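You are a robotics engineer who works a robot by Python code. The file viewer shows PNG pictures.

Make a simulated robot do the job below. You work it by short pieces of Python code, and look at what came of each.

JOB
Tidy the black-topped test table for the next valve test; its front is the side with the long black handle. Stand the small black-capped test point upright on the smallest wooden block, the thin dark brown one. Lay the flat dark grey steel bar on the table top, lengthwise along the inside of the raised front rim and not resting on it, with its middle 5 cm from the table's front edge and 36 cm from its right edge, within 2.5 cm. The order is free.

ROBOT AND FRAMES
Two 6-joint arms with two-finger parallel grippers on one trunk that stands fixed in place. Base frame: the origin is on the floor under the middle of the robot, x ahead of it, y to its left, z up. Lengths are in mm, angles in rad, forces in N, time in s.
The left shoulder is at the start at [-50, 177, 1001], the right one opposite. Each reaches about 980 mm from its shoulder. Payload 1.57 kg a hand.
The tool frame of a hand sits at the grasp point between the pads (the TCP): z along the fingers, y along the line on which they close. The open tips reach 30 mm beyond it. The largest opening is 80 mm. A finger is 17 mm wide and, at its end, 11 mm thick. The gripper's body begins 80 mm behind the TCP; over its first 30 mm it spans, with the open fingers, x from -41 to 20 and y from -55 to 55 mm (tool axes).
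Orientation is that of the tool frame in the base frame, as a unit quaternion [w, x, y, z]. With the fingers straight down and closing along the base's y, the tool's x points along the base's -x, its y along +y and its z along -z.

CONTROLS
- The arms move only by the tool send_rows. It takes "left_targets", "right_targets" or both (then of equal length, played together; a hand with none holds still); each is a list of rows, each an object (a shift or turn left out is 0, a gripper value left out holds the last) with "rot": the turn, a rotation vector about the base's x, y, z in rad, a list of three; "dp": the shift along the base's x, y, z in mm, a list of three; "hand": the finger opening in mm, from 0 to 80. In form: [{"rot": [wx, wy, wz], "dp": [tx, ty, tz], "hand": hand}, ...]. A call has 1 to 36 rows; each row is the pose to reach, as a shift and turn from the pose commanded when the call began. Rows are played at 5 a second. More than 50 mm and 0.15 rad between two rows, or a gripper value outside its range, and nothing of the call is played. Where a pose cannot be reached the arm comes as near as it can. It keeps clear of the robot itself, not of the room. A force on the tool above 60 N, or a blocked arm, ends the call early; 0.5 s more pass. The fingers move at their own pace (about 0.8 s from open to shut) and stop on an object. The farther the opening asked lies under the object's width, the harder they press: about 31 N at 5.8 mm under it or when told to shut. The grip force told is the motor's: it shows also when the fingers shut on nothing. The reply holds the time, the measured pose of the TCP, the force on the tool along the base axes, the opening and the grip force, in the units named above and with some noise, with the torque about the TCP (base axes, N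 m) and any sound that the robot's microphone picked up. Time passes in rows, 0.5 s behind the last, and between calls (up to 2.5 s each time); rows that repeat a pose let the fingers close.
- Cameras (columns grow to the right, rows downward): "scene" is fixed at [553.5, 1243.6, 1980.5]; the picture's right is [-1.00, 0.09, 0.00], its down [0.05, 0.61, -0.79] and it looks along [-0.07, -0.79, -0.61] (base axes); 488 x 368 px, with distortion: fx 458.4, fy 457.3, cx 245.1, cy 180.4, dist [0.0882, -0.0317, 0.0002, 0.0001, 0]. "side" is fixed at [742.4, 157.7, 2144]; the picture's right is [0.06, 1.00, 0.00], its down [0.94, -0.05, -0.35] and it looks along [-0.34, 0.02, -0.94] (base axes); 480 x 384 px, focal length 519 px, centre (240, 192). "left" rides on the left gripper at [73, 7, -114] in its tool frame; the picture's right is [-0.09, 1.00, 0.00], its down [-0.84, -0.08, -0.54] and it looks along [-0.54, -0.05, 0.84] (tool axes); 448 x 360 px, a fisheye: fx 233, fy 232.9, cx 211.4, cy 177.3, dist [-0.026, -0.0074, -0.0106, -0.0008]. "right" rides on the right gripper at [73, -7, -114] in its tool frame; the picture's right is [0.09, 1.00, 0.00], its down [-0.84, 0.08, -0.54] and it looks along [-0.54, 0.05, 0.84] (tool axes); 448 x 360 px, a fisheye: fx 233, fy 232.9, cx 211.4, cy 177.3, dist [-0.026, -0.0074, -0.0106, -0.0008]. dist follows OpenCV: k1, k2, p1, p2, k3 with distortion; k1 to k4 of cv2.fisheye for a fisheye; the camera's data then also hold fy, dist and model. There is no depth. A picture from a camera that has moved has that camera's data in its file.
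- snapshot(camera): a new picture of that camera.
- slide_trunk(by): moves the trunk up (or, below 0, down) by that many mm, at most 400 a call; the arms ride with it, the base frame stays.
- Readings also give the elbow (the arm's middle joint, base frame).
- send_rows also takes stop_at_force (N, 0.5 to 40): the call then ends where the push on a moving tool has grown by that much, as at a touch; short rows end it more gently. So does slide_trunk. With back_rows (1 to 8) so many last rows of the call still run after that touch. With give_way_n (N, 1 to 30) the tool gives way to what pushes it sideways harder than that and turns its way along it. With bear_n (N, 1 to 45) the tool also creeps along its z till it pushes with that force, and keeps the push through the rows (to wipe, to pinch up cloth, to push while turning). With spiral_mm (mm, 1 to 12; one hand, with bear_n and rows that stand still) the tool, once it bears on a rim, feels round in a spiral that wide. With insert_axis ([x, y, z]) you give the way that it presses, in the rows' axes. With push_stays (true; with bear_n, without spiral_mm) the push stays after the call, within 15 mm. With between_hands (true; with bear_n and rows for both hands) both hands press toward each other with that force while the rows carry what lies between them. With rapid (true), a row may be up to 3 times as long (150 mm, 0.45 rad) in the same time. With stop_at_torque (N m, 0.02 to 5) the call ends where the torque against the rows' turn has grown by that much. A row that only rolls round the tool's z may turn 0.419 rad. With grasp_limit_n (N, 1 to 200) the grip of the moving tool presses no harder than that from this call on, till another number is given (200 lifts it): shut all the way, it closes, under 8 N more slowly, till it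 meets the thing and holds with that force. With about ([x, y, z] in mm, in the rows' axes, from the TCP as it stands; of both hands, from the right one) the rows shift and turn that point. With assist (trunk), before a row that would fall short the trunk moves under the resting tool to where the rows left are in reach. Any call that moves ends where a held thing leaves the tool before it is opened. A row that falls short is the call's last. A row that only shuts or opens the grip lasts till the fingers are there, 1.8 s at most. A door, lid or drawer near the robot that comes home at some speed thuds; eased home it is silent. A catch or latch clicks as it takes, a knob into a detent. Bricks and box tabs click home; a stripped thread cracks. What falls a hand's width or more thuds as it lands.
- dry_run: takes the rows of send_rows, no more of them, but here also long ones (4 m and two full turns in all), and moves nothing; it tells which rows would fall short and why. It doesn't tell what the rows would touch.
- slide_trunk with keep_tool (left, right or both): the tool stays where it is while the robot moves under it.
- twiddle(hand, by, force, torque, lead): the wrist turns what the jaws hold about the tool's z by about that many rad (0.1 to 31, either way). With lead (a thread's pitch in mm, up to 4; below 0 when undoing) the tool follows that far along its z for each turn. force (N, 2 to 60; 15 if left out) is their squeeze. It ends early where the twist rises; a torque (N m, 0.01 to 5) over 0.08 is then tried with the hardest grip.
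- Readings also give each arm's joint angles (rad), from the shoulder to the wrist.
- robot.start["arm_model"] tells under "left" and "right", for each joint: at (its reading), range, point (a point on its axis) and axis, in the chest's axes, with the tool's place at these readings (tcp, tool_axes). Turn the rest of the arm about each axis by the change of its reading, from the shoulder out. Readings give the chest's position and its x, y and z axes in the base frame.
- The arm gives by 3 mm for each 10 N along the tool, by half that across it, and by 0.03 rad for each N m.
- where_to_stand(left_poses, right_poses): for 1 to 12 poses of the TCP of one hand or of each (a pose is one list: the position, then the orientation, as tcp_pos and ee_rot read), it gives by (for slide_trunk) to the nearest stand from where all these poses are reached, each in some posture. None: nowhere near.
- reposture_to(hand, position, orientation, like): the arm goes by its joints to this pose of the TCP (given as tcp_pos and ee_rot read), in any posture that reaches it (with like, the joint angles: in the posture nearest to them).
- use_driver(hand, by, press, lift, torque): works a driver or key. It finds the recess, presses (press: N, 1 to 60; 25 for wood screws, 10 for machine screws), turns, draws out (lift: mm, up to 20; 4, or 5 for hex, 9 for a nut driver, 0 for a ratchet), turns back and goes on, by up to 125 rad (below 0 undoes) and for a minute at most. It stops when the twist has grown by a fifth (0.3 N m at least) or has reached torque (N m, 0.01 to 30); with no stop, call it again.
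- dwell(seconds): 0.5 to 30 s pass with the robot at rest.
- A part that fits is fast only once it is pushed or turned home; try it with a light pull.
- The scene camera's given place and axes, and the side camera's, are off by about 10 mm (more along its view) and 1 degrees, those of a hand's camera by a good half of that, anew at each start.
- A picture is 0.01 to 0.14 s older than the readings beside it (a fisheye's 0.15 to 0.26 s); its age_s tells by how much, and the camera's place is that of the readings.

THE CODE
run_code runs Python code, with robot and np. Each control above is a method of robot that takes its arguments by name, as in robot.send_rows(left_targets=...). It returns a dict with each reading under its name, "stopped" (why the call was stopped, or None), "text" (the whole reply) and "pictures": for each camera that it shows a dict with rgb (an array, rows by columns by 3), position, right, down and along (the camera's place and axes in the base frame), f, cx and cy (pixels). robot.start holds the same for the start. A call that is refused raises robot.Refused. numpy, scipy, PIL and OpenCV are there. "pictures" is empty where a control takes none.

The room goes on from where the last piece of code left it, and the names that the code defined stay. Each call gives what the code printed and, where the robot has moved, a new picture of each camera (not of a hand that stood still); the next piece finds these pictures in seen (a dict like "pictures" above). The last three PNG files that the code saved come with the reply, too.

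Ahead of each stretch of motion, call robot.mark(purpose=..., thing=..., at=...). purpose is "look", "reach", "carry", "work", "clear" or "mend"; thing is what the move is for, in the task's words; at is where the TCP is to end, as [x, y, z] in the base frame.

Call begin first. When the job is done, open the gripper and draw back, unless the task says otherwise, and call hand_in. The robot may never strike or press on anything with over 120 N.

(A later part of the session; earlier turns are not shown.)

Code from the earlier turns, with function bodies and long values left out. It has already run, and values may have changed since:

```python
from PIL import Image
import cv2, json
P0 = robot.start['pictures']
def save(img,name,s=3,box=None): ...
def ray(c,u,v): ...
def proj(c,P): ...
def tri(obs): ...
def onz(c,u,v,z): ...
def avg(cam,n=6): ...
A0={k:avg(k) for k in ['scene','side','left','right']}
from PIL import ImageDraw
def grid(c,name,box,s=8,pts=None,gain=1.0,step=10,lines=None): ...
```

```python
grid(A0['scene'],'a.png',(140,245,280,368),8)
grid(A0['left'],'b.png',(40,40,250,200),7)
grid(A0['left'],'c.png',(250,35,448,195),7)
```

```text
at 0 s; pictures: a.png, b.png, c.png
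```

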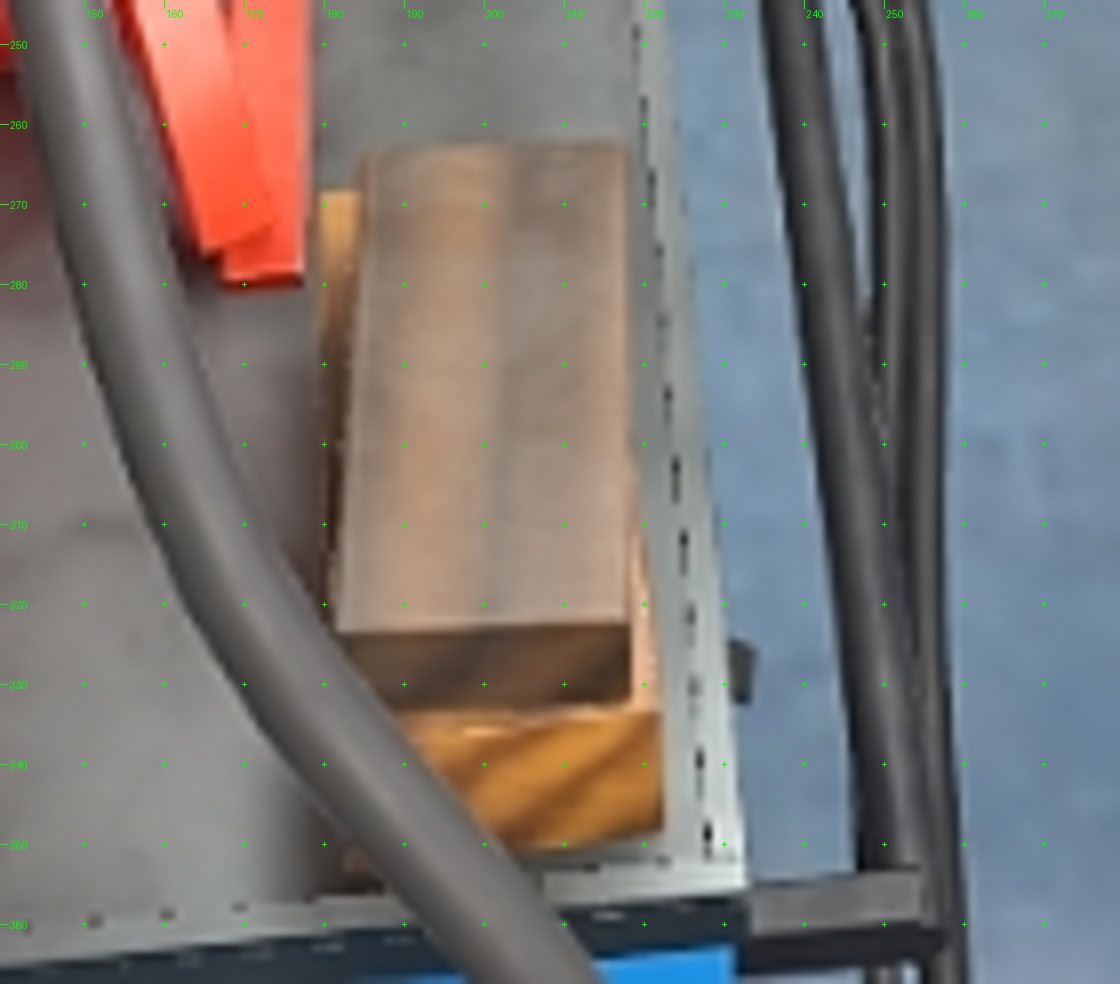

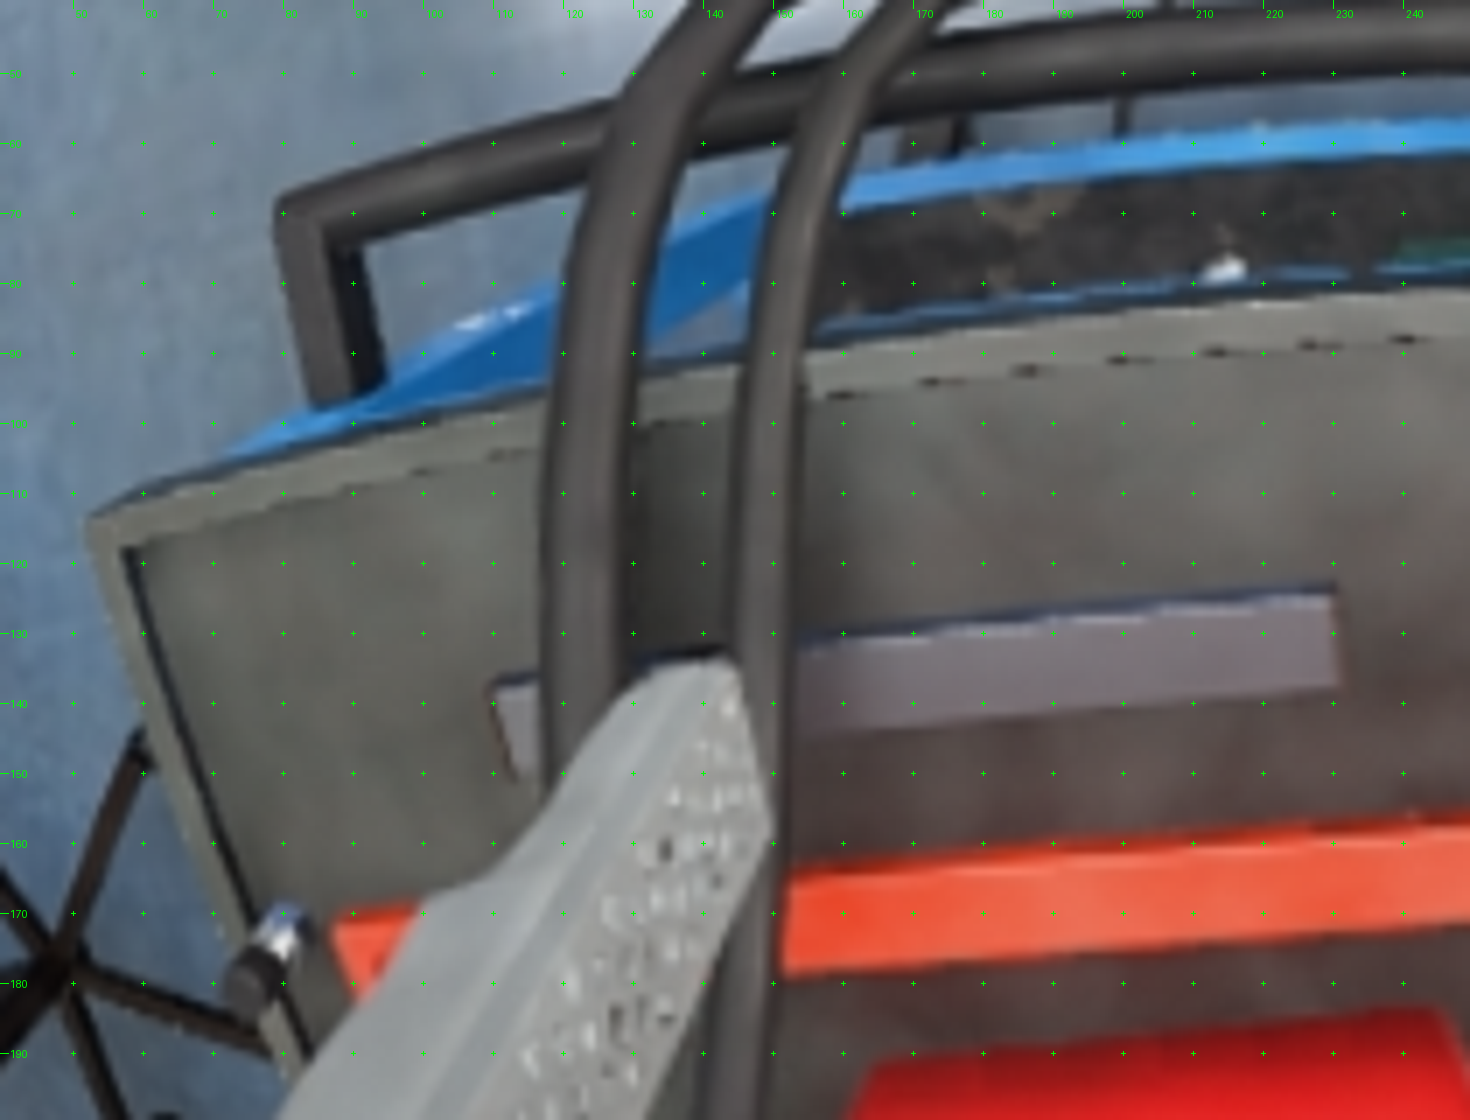

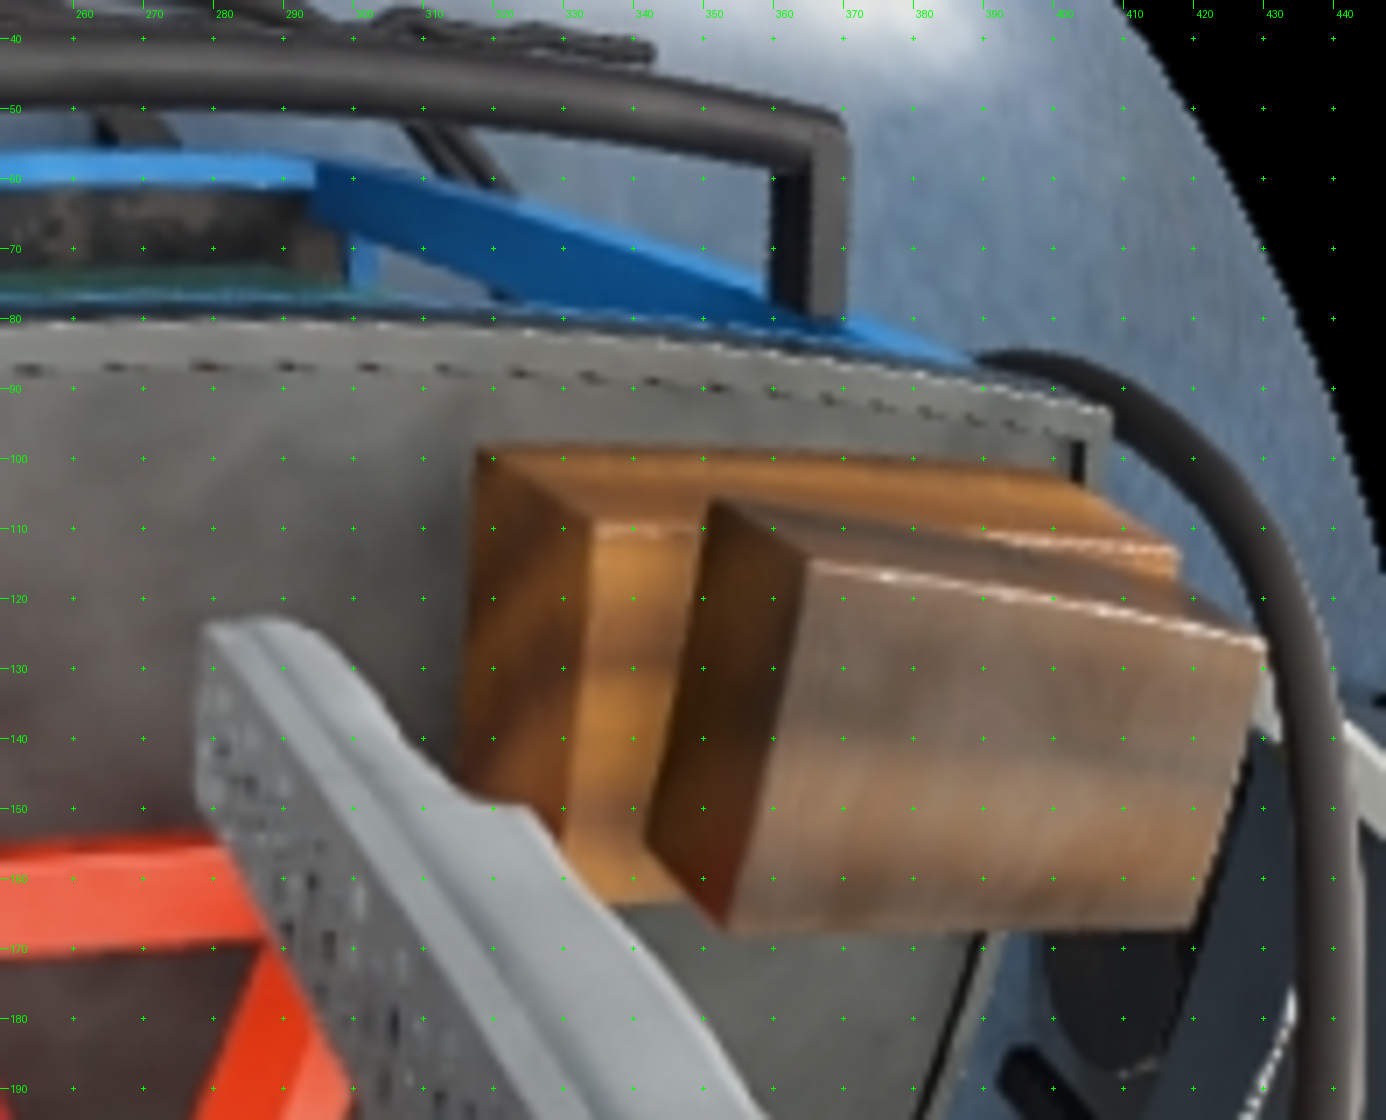

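```python
grid(A0['right'],'a.png',(205,45,345,205),8,gain=1.3)
grid(A0['right'],'b.png',(320,100,448,240),8,gain=1.3)
```

```text
at 0 s; pictures: a.png, b.png
```

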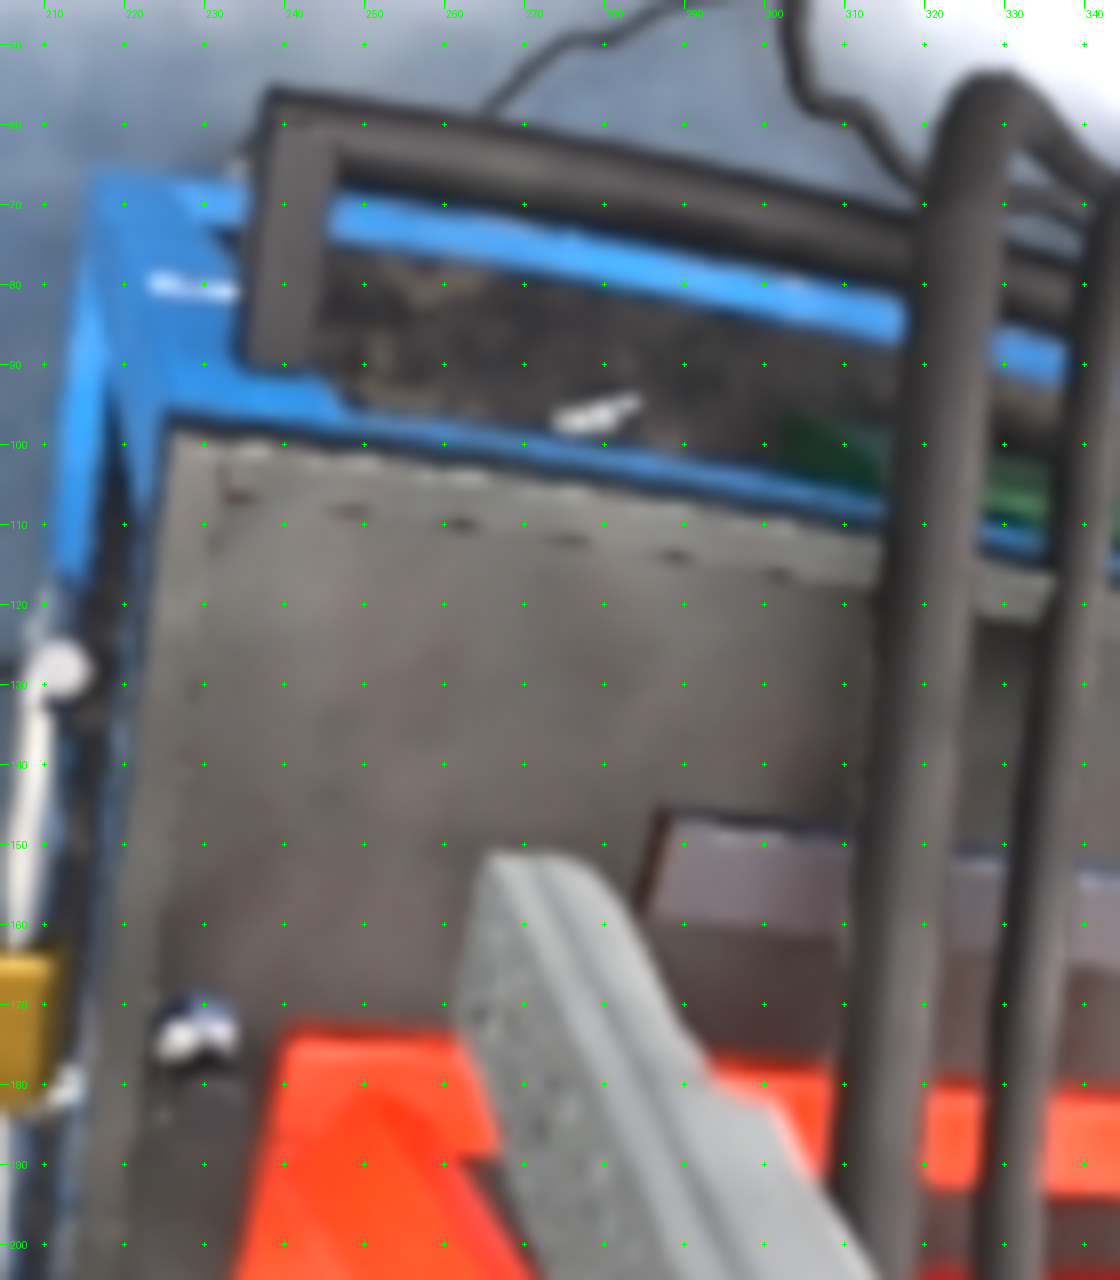

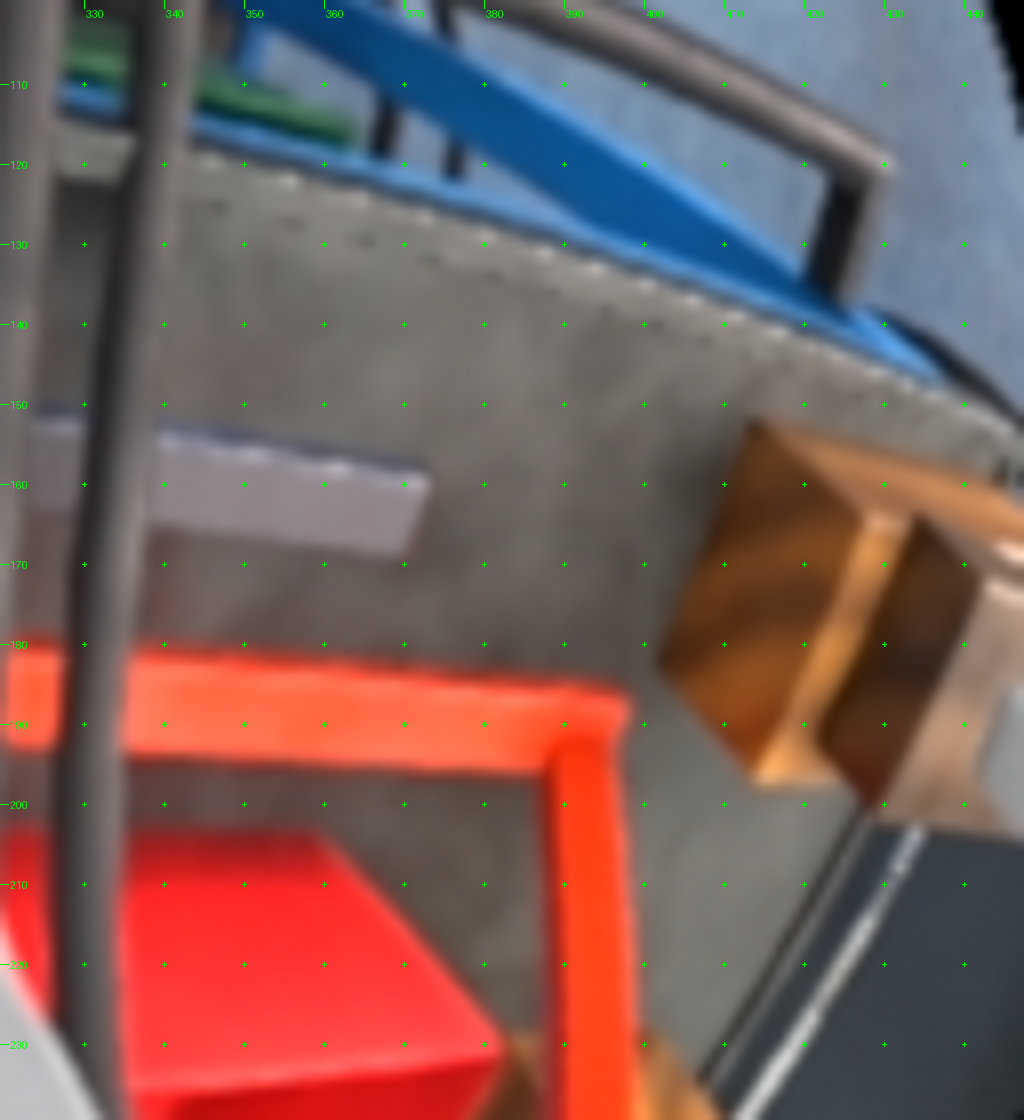

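```python
from scipy.optimize import least_squares
from scipy.spatial.transform import Rotation as Rot
OBS={
'FR':dict(side=(107.3,281),scene=(215,174.5),left=(52,113.5),right=(225.7,98.5)),
'FRi':dict(side=(112,285.7),scene=(212.7,176),left=(57,118),right=(232.5,106)),
'FL':dict(side=(421,258.7),scene=(233,356),left=(408.3,93)),
'bFR':dict(side=(160.3,308.3),left=(110.3,137.7),right=(288.5,147.3)),
'bBR':dict(side=(160.3,319.3),left=(113.7,150.8),right=(285.7,159.5)),
'bFL':dict(side=(255.5,302),scene=(198.7,239.5),left=(230,124.5),right=(373.3,159.3)),
'bBL':dict(side=(255.8,312.5),scene=(191,240),left=(230.7,137.2),right=(369.7,168.7)),
'tFR':dict(side=(341.3,266),scene=(217.5,262.5),left=(365,114.5),right=(442.5,171.5)),
'tBR':dict(side=(344.5,305.7),scene=(185,263),left=(353,168),right=(428.7,202)),
'tFL':dict(side=(427.3,263.7),scene=(218,322),left=(430.5,126.5)),
'tBL':dict(side=(433,304.5),scene=(181.3,323.5),left=(419.7,167.3)),
'lFR':dict(side=(325.5,274.5),left=(334,109),right=(427.5,163.5)),
'lBR':dict(side=(332.3,318.7),scene=(179.3,268.5),right=(413.7,197.3)),
'lFRb':dict(side=(321.3,280.5),left=(317.3,98.7),right=(413.7,152.3)),
'rFR':dict(side=(125.6,341),left=(87,171.5),right=(240.3,174)),
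'rFL':dict(side=(322,326.7),scene=(177.3,278.5),right=(398,186.5)),
'cap':dict(side=(113.5,343),scene=(176.5,173.8),left=(75.5,180.5),right=(229,184.5)),
}
for n,o in OBS.items():
    P,e=tri([(A0[k],*uv) for k,uv in o.items()]); print(n,P.round(1),e)
def adj(c,p):
    c=dict(c); R=Rot.from_rotvec(p[3:6]).as_matrix()
    c['position']=c['position']+p[:3]
    for k in ['right','down','along']: c[k]=R@c[k]
    return c
cams=['scene','side','left','right']; names=list(OBS)
X0=np.array([tri([(A0[k],*uv) for k,uv in OBS[n].items()])[0] for n in names])
def res(x):
    r=[];C={}
    for i,k in enumerate(cams):
        p=x[6*i:6*i+6]; C[k]=adj(A0[k],p)
        s=1 if i<2 else .55
        r+=list(p[:3]/(7*s))+list(p[3:]/(0.011*s))
    X=dict(zip(names,x[24:].reshape(-1,3)))
    for n in names:
        for k,uv in OBS[n].items(): r+=list((proj(C[k],X[n])-uv)/0.5)
    for g in [['FR','FRi','FL'],['bFR','bBR','bFL','bBL'],['tFR','tBR','tFL','tBL'],['lFR','lBR'],['rFR','rFL']]:
        z=np.array([X[n][2] for n in g]); r+=list((z-z.mean())/0.5)
    return np.array(r)
sol=least_squares(res,np.r_[np.zeros(24),X0.ravel()],x_scale='jac')
print(sol.cost,len(sol.fun)); print(sol.x[:24].reshape(4,6).round(4))
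X=dict(zip(names,sol.x[24:].reshape(-1,3)))
cov=np.linalg.inv(sol.jac.T@sol.jac); sd=np.sqrt(np.diag(cov))[24:].reshape(-1,3)
for n,s in zip(names,sd): print(n,X[n].round(1),s.round(1))
C0={k:adj(A0[k],sol.x[6*i:6*i+6]) for i,k in enumerate(cams)}
```

```text
FR [ 503.9 -150.   926.1] [array([-4. ,  2.2]), array([10.5,  2.4]), array([ 1.6, 12.7]), array([1.7, 5. ])]
FRi [ 515.  -138.3  927.5] [array([-4. ,  1.9]), array([10. ,  2.6]), array([ 1.6, 12.3]), array([1.2, 4.9])]
FL [498.  601.6 936.6] [array([0.6, 2.8]), array([11.3, -0.3]), array([-1.1,  9.2])]
bFR [566.1 -23.7 915.2] [array([-2.4, -0.7]), array([2.5, 4.5]), array([ 1.4, -4.3])]
bBR [592.2 -23.5 917.4] [array([-2.4, -0.4]), array([2.2, 3.7]), array([ 1.4, -3.6])]
bFL [575.9 197.  925. ] [array([-2.7,  3.7]), array([10.2,  4. ]), array([-2.8, 12.1]), array([1.8, 3. ])]
bBL [600.5 196.9 924.5] [array([-2.4,  4. ]), array([10.2,  4.1]), array([-2.7, 11.6]), array([1.5, 2.8])]
tFR [ 523.8  388.8 1028.6] [array([-0.9,  3.5]), array([10.6,  3.2]), array([-7.1, 11.7]), array([2.4, 3.2])]
tBR [ 612.6  385.7 1029.2] [array([-0.2,  5.4]), array([10.4,  3.9]), array([-6.5,  9.5]), array([2.2, 2.5])]
tFL [ 531.8  576.3 1040.9] [array([1.4, 3.2]), array([11.2,  0. ]), array([-2.1,  9.8])]
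tBL [ 619.4  574.4 1040.3] [array([2.4, 3.9]), array([11.,  1.]), array([-2.8,  8.6])]
lFR [523.6 369.7 967.1] [array([1.7, 0.9]), array([-4.1,  3.6]), array([ 2. , -2.8])]
lBR [637.2 359.  986.2] [array([-2.5,  7.2]), array([8.3, 2.2]), array([0.8, 4.7])]
lFRb [525.1 368.7 902.6] [array([1.3, 0.8]), array([-2.9,  4.3]), array([ 1.8, -3.3])]
rFR [ 633.9 -105.3  916.2] [array([-3.5, -1.3]), array([2.8, 3.6]), array([ 1.7, -3.4])]
rFL [647.3 343.4 926. ] [array([-2.8,  6.9]), array([8.4, 2.3]), array([0.9, 4.9])]
cap [ 651.5 -129.4  948.6] [array([-5.6,  4.5]), array([9.4, 3.7]), array([ 2.7, 10.3]), array([0.5, 2.5])]
31.394906552602663 155
[[-5.7568e+00 -3.4446e+00  2.0361e+00  1.1200e-02  2.2200e-02 -1.7500e-02]
 [ 1.5046e+00  2.4410e-01  5.3999e+00 -3.9000e-03  7.1000e-03 -9.1000e-03]
 [ 7.5842e+00 -1.0877e+00 -5.4513e+00 -5.5000e-03 -6.2000e-03  4.1000e-03]
 [-6.2979e+00  2.0559e+00  3.2019e+00  1.5400e-02  7.7000e-03  5.4000e-03]]
FR [ 487.5 -144.9  925.5] [3.1 3.2 4. ]
FRi [ 499.1 -133.2  925.7] [3.1 3.2 4. ]
FL [485.  604.8 925.5] [3.5 3.5 3.9]
bFR [560.5 -19.8 929.5] [3.1 2.9 3.8]
bBR [586.4 -19.7 929.8] [3.2 2.9 3.8]
bFL [560.2 200.3 929.5] [3.1 2.7 3.8]
bBL [584.1 200.  929.5] [3.1 2.7 3.8]
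tFR [ 510.5  390.4 1031.5] [3.  2.9 3.5]
tBR [ 597.9  385.8 1032. ] [3.1 2.9 3.5]
tFL [ 519.7  578.1 1031.8] [3.3 3.4 3.5]
tBL [ 607.3  573.6 1031.9] [3.3 3.4 3.5]
lFR [518.5 361.1 985.8] [3.1 2.9 3.8]
lBR [616.9 364.  986.1] [3.2 3.  3.7]
lFRb [519.9 360.4 921.9] [3.2 3.  4.3]
rFR [ 627.5 -100.3  927.1] [3.3 3.1 4. ]
rFL [626.1 348.8 927. ] [3.3 3.  4. ]
cap [ 633.4 -122.   953.1] [3.3 3.2 3.9]
at 0 s; pictures: none, as the robot has not moved
```

```python
grid(A0['scene'],'a.png',(70,70,230,230),8)
grid(A0['left'],'b.png',(20,0,448,360),3,step=20)
grid(A0['right'],'c.png',(20,0,448,360),3,step=20)
def curve_tri(c1,pts1,c2,poly2):
    poly2=np.array(poly2,float); t=np.linspace(0,len(poly2)-1,400)
    pp=np.c_[np.interp(t,range(len(poly2)),poly2[:,0]),np.interp(t,range(len(poly2)),poly2[:,1])]
    out=[]
    for uv in pts1:
        o,d=ray(c1,*uv); best=None
        for q in pp:
            o2,d2=ray(c2,*q); n=np.cross(d,d2); e=abs((o2-o)@n)/np.linalg.norm(n)
            if best is None or e<best[0]: best=(e,q)
        P,_=tri([(c1,*uv),(c2,*best[1])]); out.append(P); print(uv,P.round(0),round(best[0],1))
    return np.array(out)
H1=curve_tri(C0['side'],[(165,360),(171,345),(174.5,330),(176.5,310),(178.5,290),(180.5,275),(184,260),(188,250)],C0['scene'],[(148,143),(153,153),(160,165),(168,177),(178,186),(190,192),(205,197.5),(220,203),(232,209.5),(243,219),(250,231),(254,250)])
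H2=curve_tri(C0['side'],[(182,366),(187,350),(192,330),(195.5,310),(198,290),(200,275),(203.5,260),(209,251)],C0['scene'],[(144,154),(152,163),(160,174),(170,186),(180,195),(192,202),(205,207),(220,213),(232,220),(243,230),(248,242),(250,260)])
H3=curve_tri(C0['side'],[(343,375),(353,358),(365,349),(390,342),(420,331),(445,323),(460,310),(465,290)],C0['scene'],[(121,188),(132,193),(138,205),(141,225),(146,250),(153,275),(161,300),(172,325),(188,345),(207,367)])
```

```text
(165, 360) [ 687.   17. 1134.] 0.1
(171, 345) [ 654.   19. 1053.] 0.1
(174.5, 330) [ 620.   21. 1008.] 0.3
(176.5, 310) [574.  23. 977.] 0.3
(178.5, 290) [525.  26. 953.] 0.4
(180.5, 275) [486.  29. 933.] 0.6
(184, 260) [445.  36. 908.] 0.2
(188, 250) [412.  44. 875.] 0.3
(182, 366) [ 700.   49. 1140.] 0.1
(187, 350) [ 668.   53. 1078.] 0.3
(192, 330) [ 623.   59. 1011.] 0.1
(195.5, 310) [576.  65. 972.] 0.3
(198, 290) [527.  70. 948.] 0.2
(200, 275) [489.  75. 928.] 0.2
(203.5, 260) [446.  83. 898.] 0.4
(209, 251) [379.  89. 721.] 0.0
(343, 375) [ 736.  323. 1249.] 0.2
(353, 358) [ 711.  346. 1238.] 0.0
(365, 349) [ 690.  404. 1082.] 0.1
(390, 342) [ 682.  445. 1118.] 0.0
(420, 331) [ 666.  506. 1117.] 0.1
(445, 323) [ 656.  548. 1142.] 0.1
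(460, 310) [ 629.  604. 1089.] 0.1
(465, 290) [ 582.  647. 1033.] 0.1
at 0 s; pictures: a.png, b.png, c.png
```

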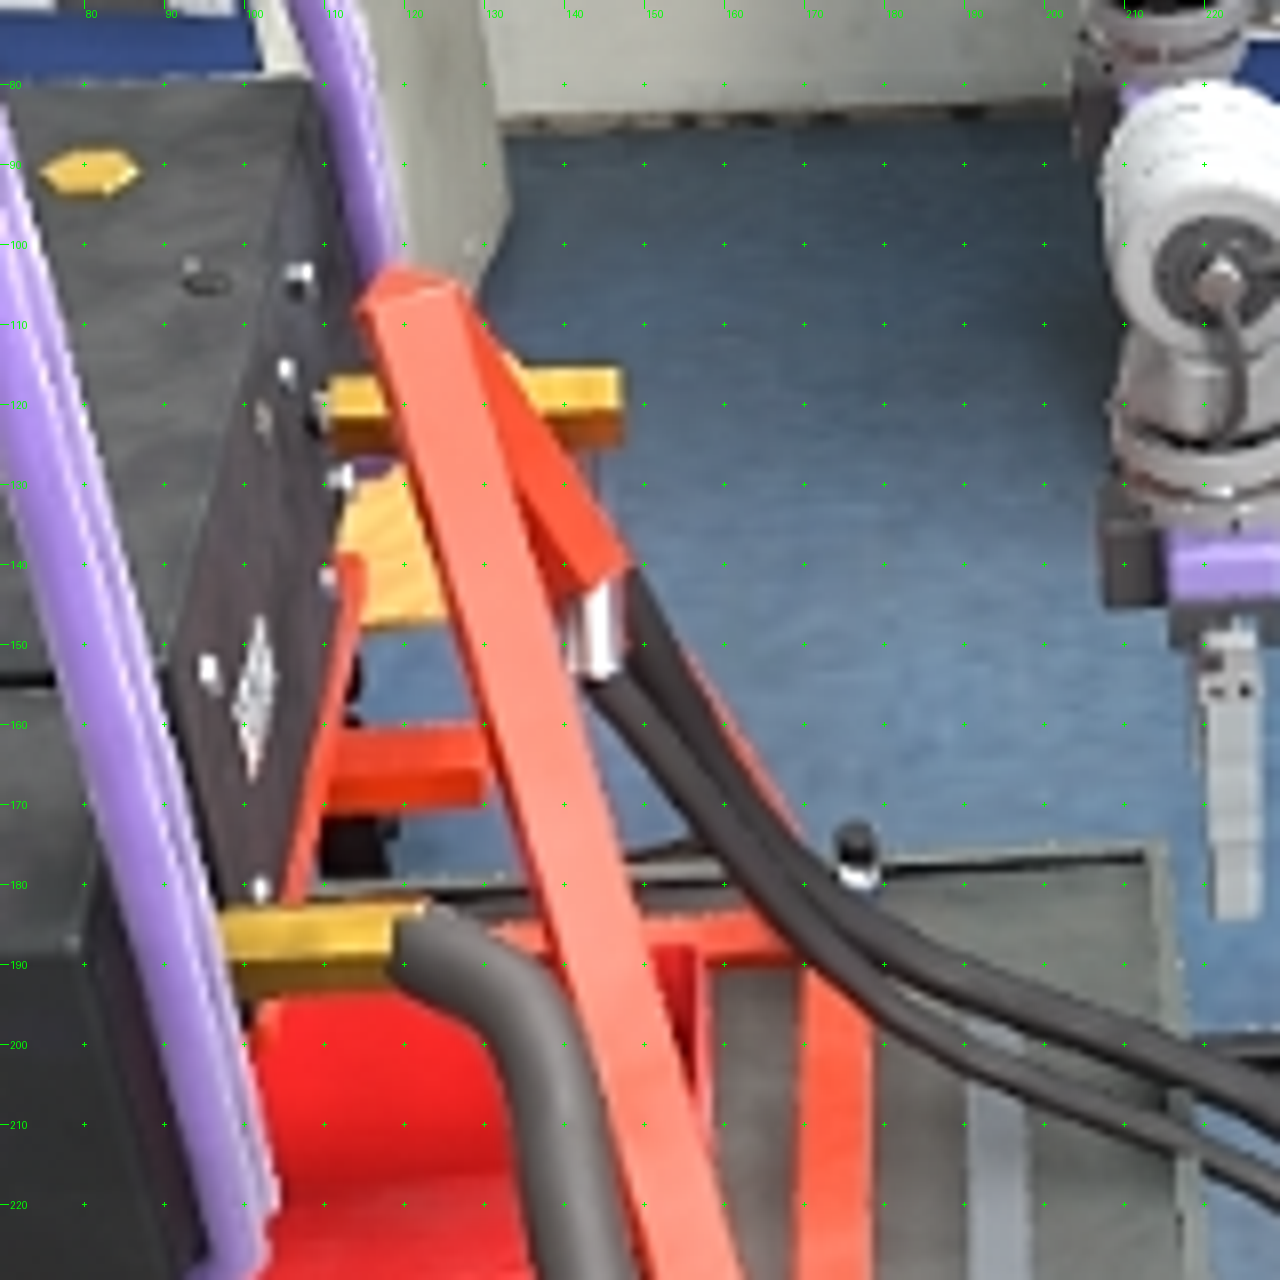

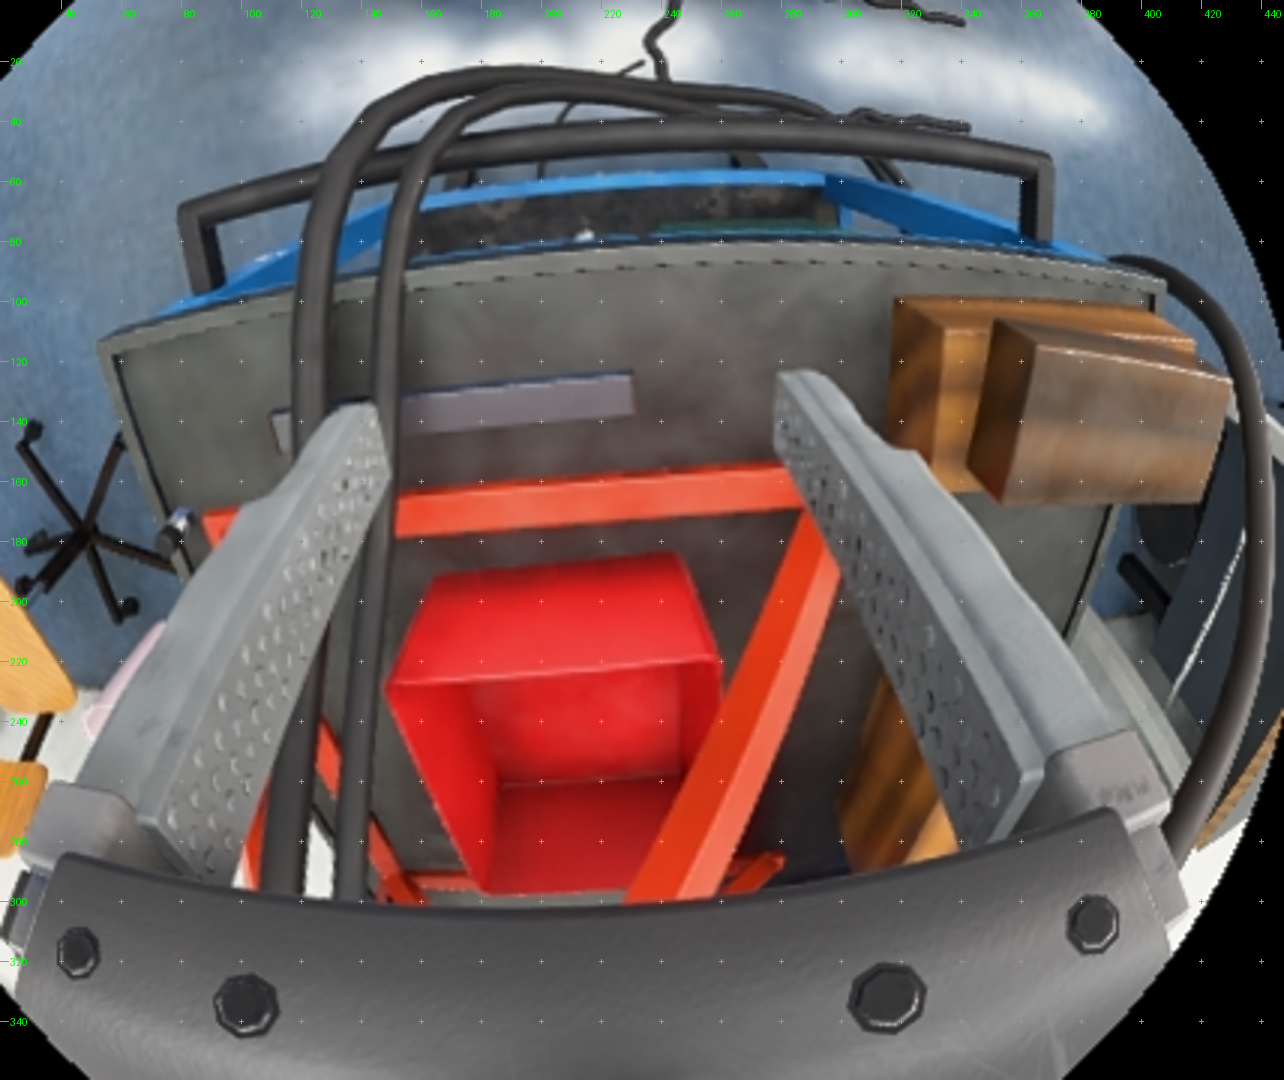

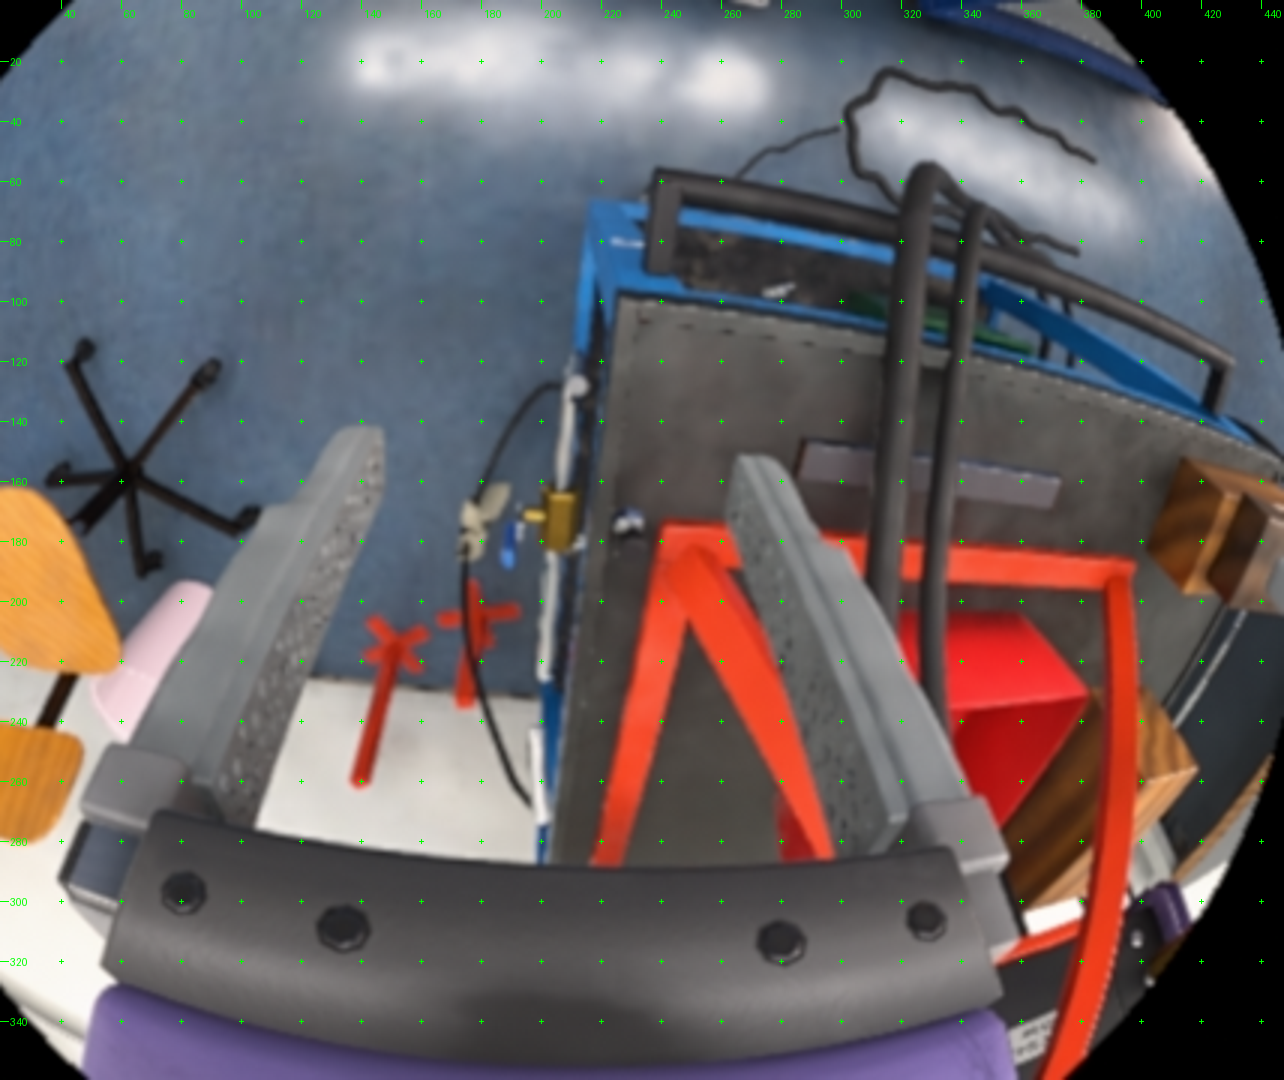

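```python
def q2R(q): return Rot.from_quat([q[1],q[2],q[3],q[0]])
def R2q(R):
    q=R.as_quat(); return [float(q[3]),float(q[0]),float(q[1]),float(q[2])]
Rdown=q2R([0,0,1,0])
def ori(yaw,tilt=0):
    return Rot.from_euler('z',yaw,degrees=True)*Rot.from_euler('y',-tilt,degrees=True)*Rdown
S=robot.start
def pose(h,S_=None):
    s=S_ or S
    return np.array(s[h+'_tcp_pos'],float), q2R(s[h+'_ee_rot'])
def row(h,p,R,hand=None):
    p0,R0=pose(h)
    r=dict(dp=[float(a) for a in np.array(p)-p0],rot=[float(a) for a in (R*R0.inv()).as_rotvec()])
    if hand is not None: r['hand']=float(hand)
    return r
print(ori(-24,20).as_matrix().round(2))
print(robot.dry_run(left_targets=[row('left',[573,125,1060],ori(-90)),row('left',[573,112,950],ori(-90)),row('left',[536,240,950],ori(-90))])['text'])
for tilt in [0,10,20,30]:
    print(tilt, robot.where_to_stand(left_poses=[[633,-122,960]+R2q(ori(-24,tilt))])['text'])
    print(tilt, robot.where_to_stand(left_poses=[[559,482,1070]+R2q(ori(26,tilt))])['text'])
    print(robot.dry_run(left_targets=[row('left',[540,100,1080],ori(-24,tilt)),row('left',[600,-122,1050],ori(-24,tilt)),row('left',[633,-122,960],ori(-24,tilt))],right_targets=[row('right',[440,-330,1181],Rdown)]*3)['text'])
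    print(robot.dry_run(left_targets=[row('left',[559,482,1110],ori(26,tilt)),row('left',[559,482,1070],ori(26,tilt))])['text'])
```

```text
[[-0.86  0.41  0.31]
 [ 0.38  0.91 -0.14]
 [-0.34  0.   -0.94]]
every row is in reach
0 by: None
0 by: None
left hand would fall short: row 2, 3 (row 2: the arm is stretched; short by 31.0 mm and 0.0 rad; no clear posture reaches the last pose from here; it does with the tool turned by [-0.209, -0.471, 0.0] rad about the base axes; with assist the robot looks for a place from which the rows are in reach)
left hand would fall short: row 1 (row 1: the arm is stretched; short by 35.0 mm and 0.052 rad; another posture of the arm reaches the last pose; with assist the robot looks for a place from which the rows are in reach)
10 by: None
10 by: 0.0
every row is in reach
every row is in reach
20 by: 0.0
20 by: 0.0
every row is in reach
every row is in reach
30 by: 0.0
30 by: 0.0
every row is in reach
every row is in reach
at 0 s; pictures: scene, side
```

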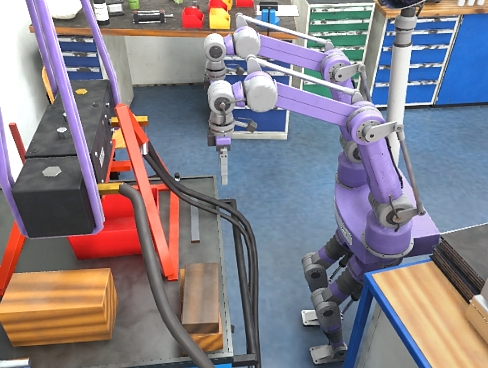

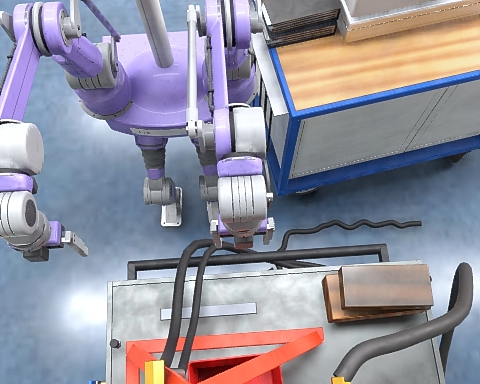

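```python
from scipy.interpolate import PchipInterpolator
def path(h,wps,hands=None,vmax=35,wmax=0.135,n=None,ease=0.25):
    """wps: list of (pos,Rot); smooth rows from the present pose"""
    p0,R0=pose(h)
    P=np.array([p0]+[np.array(w[0],float) for w in wps])-p0
    W=np.array([np.zeros(3)]+[(w[1]*R0.inv()).as_rotvec() for w in wps])
    d=np.maximum(np.linalg.norm(np.diff(P,axis=0),axis=1)/vmax,np.linalg.norm(np.diff(W,axis=0),axis=1)/wmax)+1e-6
    s=np.r_[0,np.cumsum(d)]
    f=PchipInterpolator(s,np.c_[P,W])
    N=n or max(2,int(np.ceil(s[-1]/(1-ease))))
    while True:
        t=np.linspace(0,1,N+1); a=ease
        u=np.where(t<a,t*t/(2*a),np.where(t>1-a,(1-a)-(1-t)**2/(2*a),t-a/2))/(1-a)
        V=f(u*s[-1])
        if n or (np.linalg.norm(np.diff(V[:,:3],axis=0),axis=1).max()<48 and np.linalg.norm(np.diff(V[:,3:],axis=0),axis=1).max()<0.147): break
        N+=1
    rows=[dict(dp=[float(x) for x in v[:3]],rot=[float(x) for x in v[3:]]) for v in V[1:]]
    if hands is not None:
        for r in rows: r['hand']=float(hands)
    return rows
def go(**k):
    global S
    S=robot.send_rows(**k); print(S['text']); return S
VIEWS={'L0':(A0['left'],)+pose('left')}
robot.mark(purpose='reach',thing='flat dark grey steel bar',at=[573,114,951])
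rows=path('left',[([572,120,1020],ori(-90))],hands=52)
print(len(rows)); go(left_targets=rows)
A1={k:avg(k,4) for k in ['left','side','scene','right']}
VIEWS['L1']=(A1['left'],)+pose('left')
grid(A1['left'],'a.png',(0,0,448,360),3,step=20)
```

```text
16
time: 3.7
left_tcp_pos: [569.7, 121.4, 1021.0]
left_ee_rot: [0.0, 0.707, 0.707, 0.002]
left_contact_force: [-0.2, -0.9, 0.2]
left_ft_torque: [-0.02, 0.01, 0.02]
left_grip_width: 52.2
left_gripper_force: 0.0
left_joint angles: [-0.098, 0.518, 0.0, 1.503, -0.016, 1.436, -1.475]
left_elbow: [157.6, 159.8, 1274.4]
right_tcp_pos: [482.9, -177.0, 1180.9]
right_ee_rot: [-0.001, -0.001, 1.0, 0.001]
right_contact_force: [-0.4, 1.3, 0.2]
right_ft_torque: [0.01, -0.02, 0.0]
right_grip_width: 80.0
right_gripper_force: 0.0
right_joint angles: [0.0, 0.262, 0.0, 1.127, 0.0, 1.436, 0.0]
right_elbow: [80.6, -178.0, 1319.4]
left joints allow a turn about the tool's z of: [1.396, -4.363]
trunk travel left (down, up): [-283.0, 45.0]
chest position: [-80.7, -0.1, 1005.7]
chest axes: [[0.991, 0.0, -0.1341], [0.0, 1.0, 0.0], [0.1341, 0.0, 0.991]]
at 4 s; pictures: scene, left, side, a.png
```

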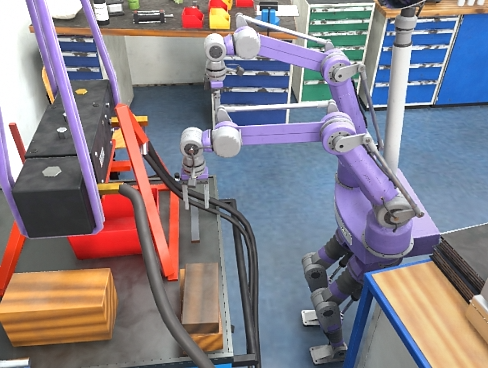

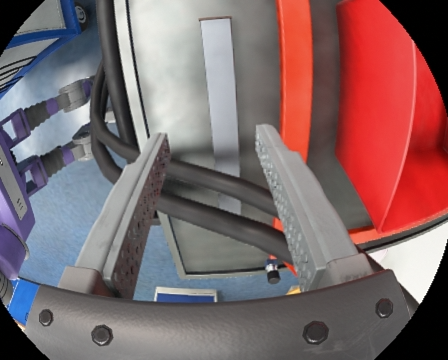

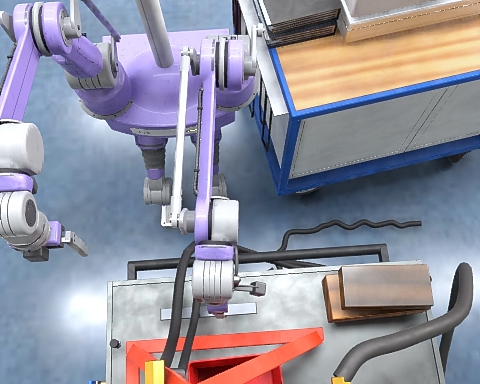

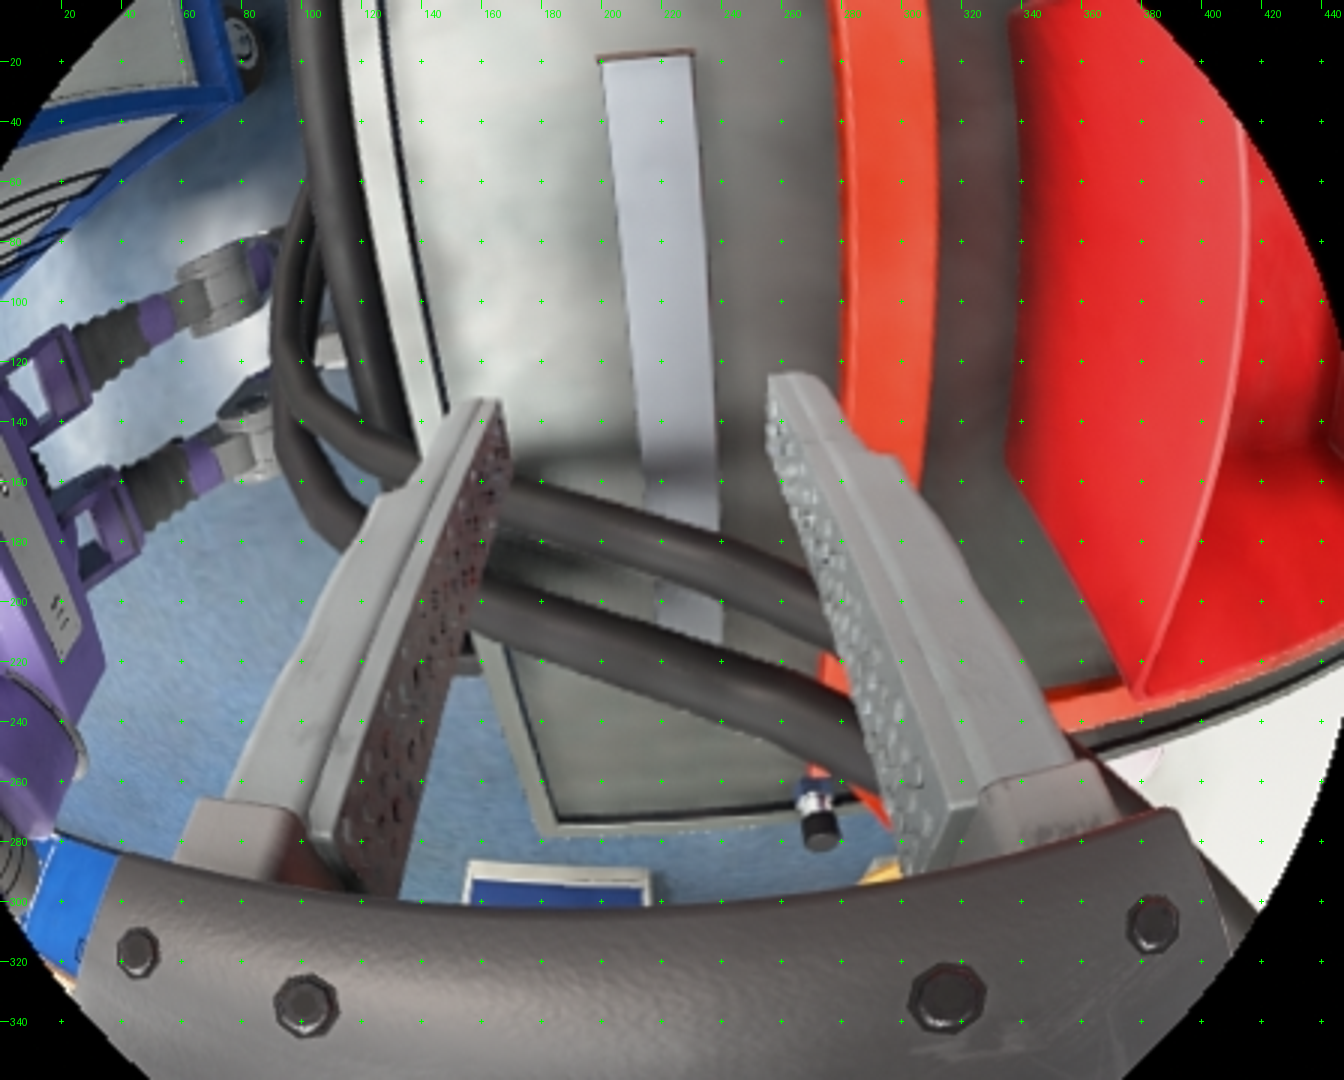

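```python
s_=robot.snapshot(camera='left'); print(s_['text']); print(s_.keys())
print(A1['left']['position'])
grid(A1['left'],'a.png',(185,5,245,40),16,step=5)
grid(A1['left'],'b.png',(160,200,310,300),9)
grid(A1['left'],'c.png',(140,110,290,175),9)
```

```text
taken
dict_keys(['stopped', 'text', 'taken', 'pictures'])
[ 576.4  193.3 1134.7]
at 4 s; pictures: a.png, b.png, c.png
```

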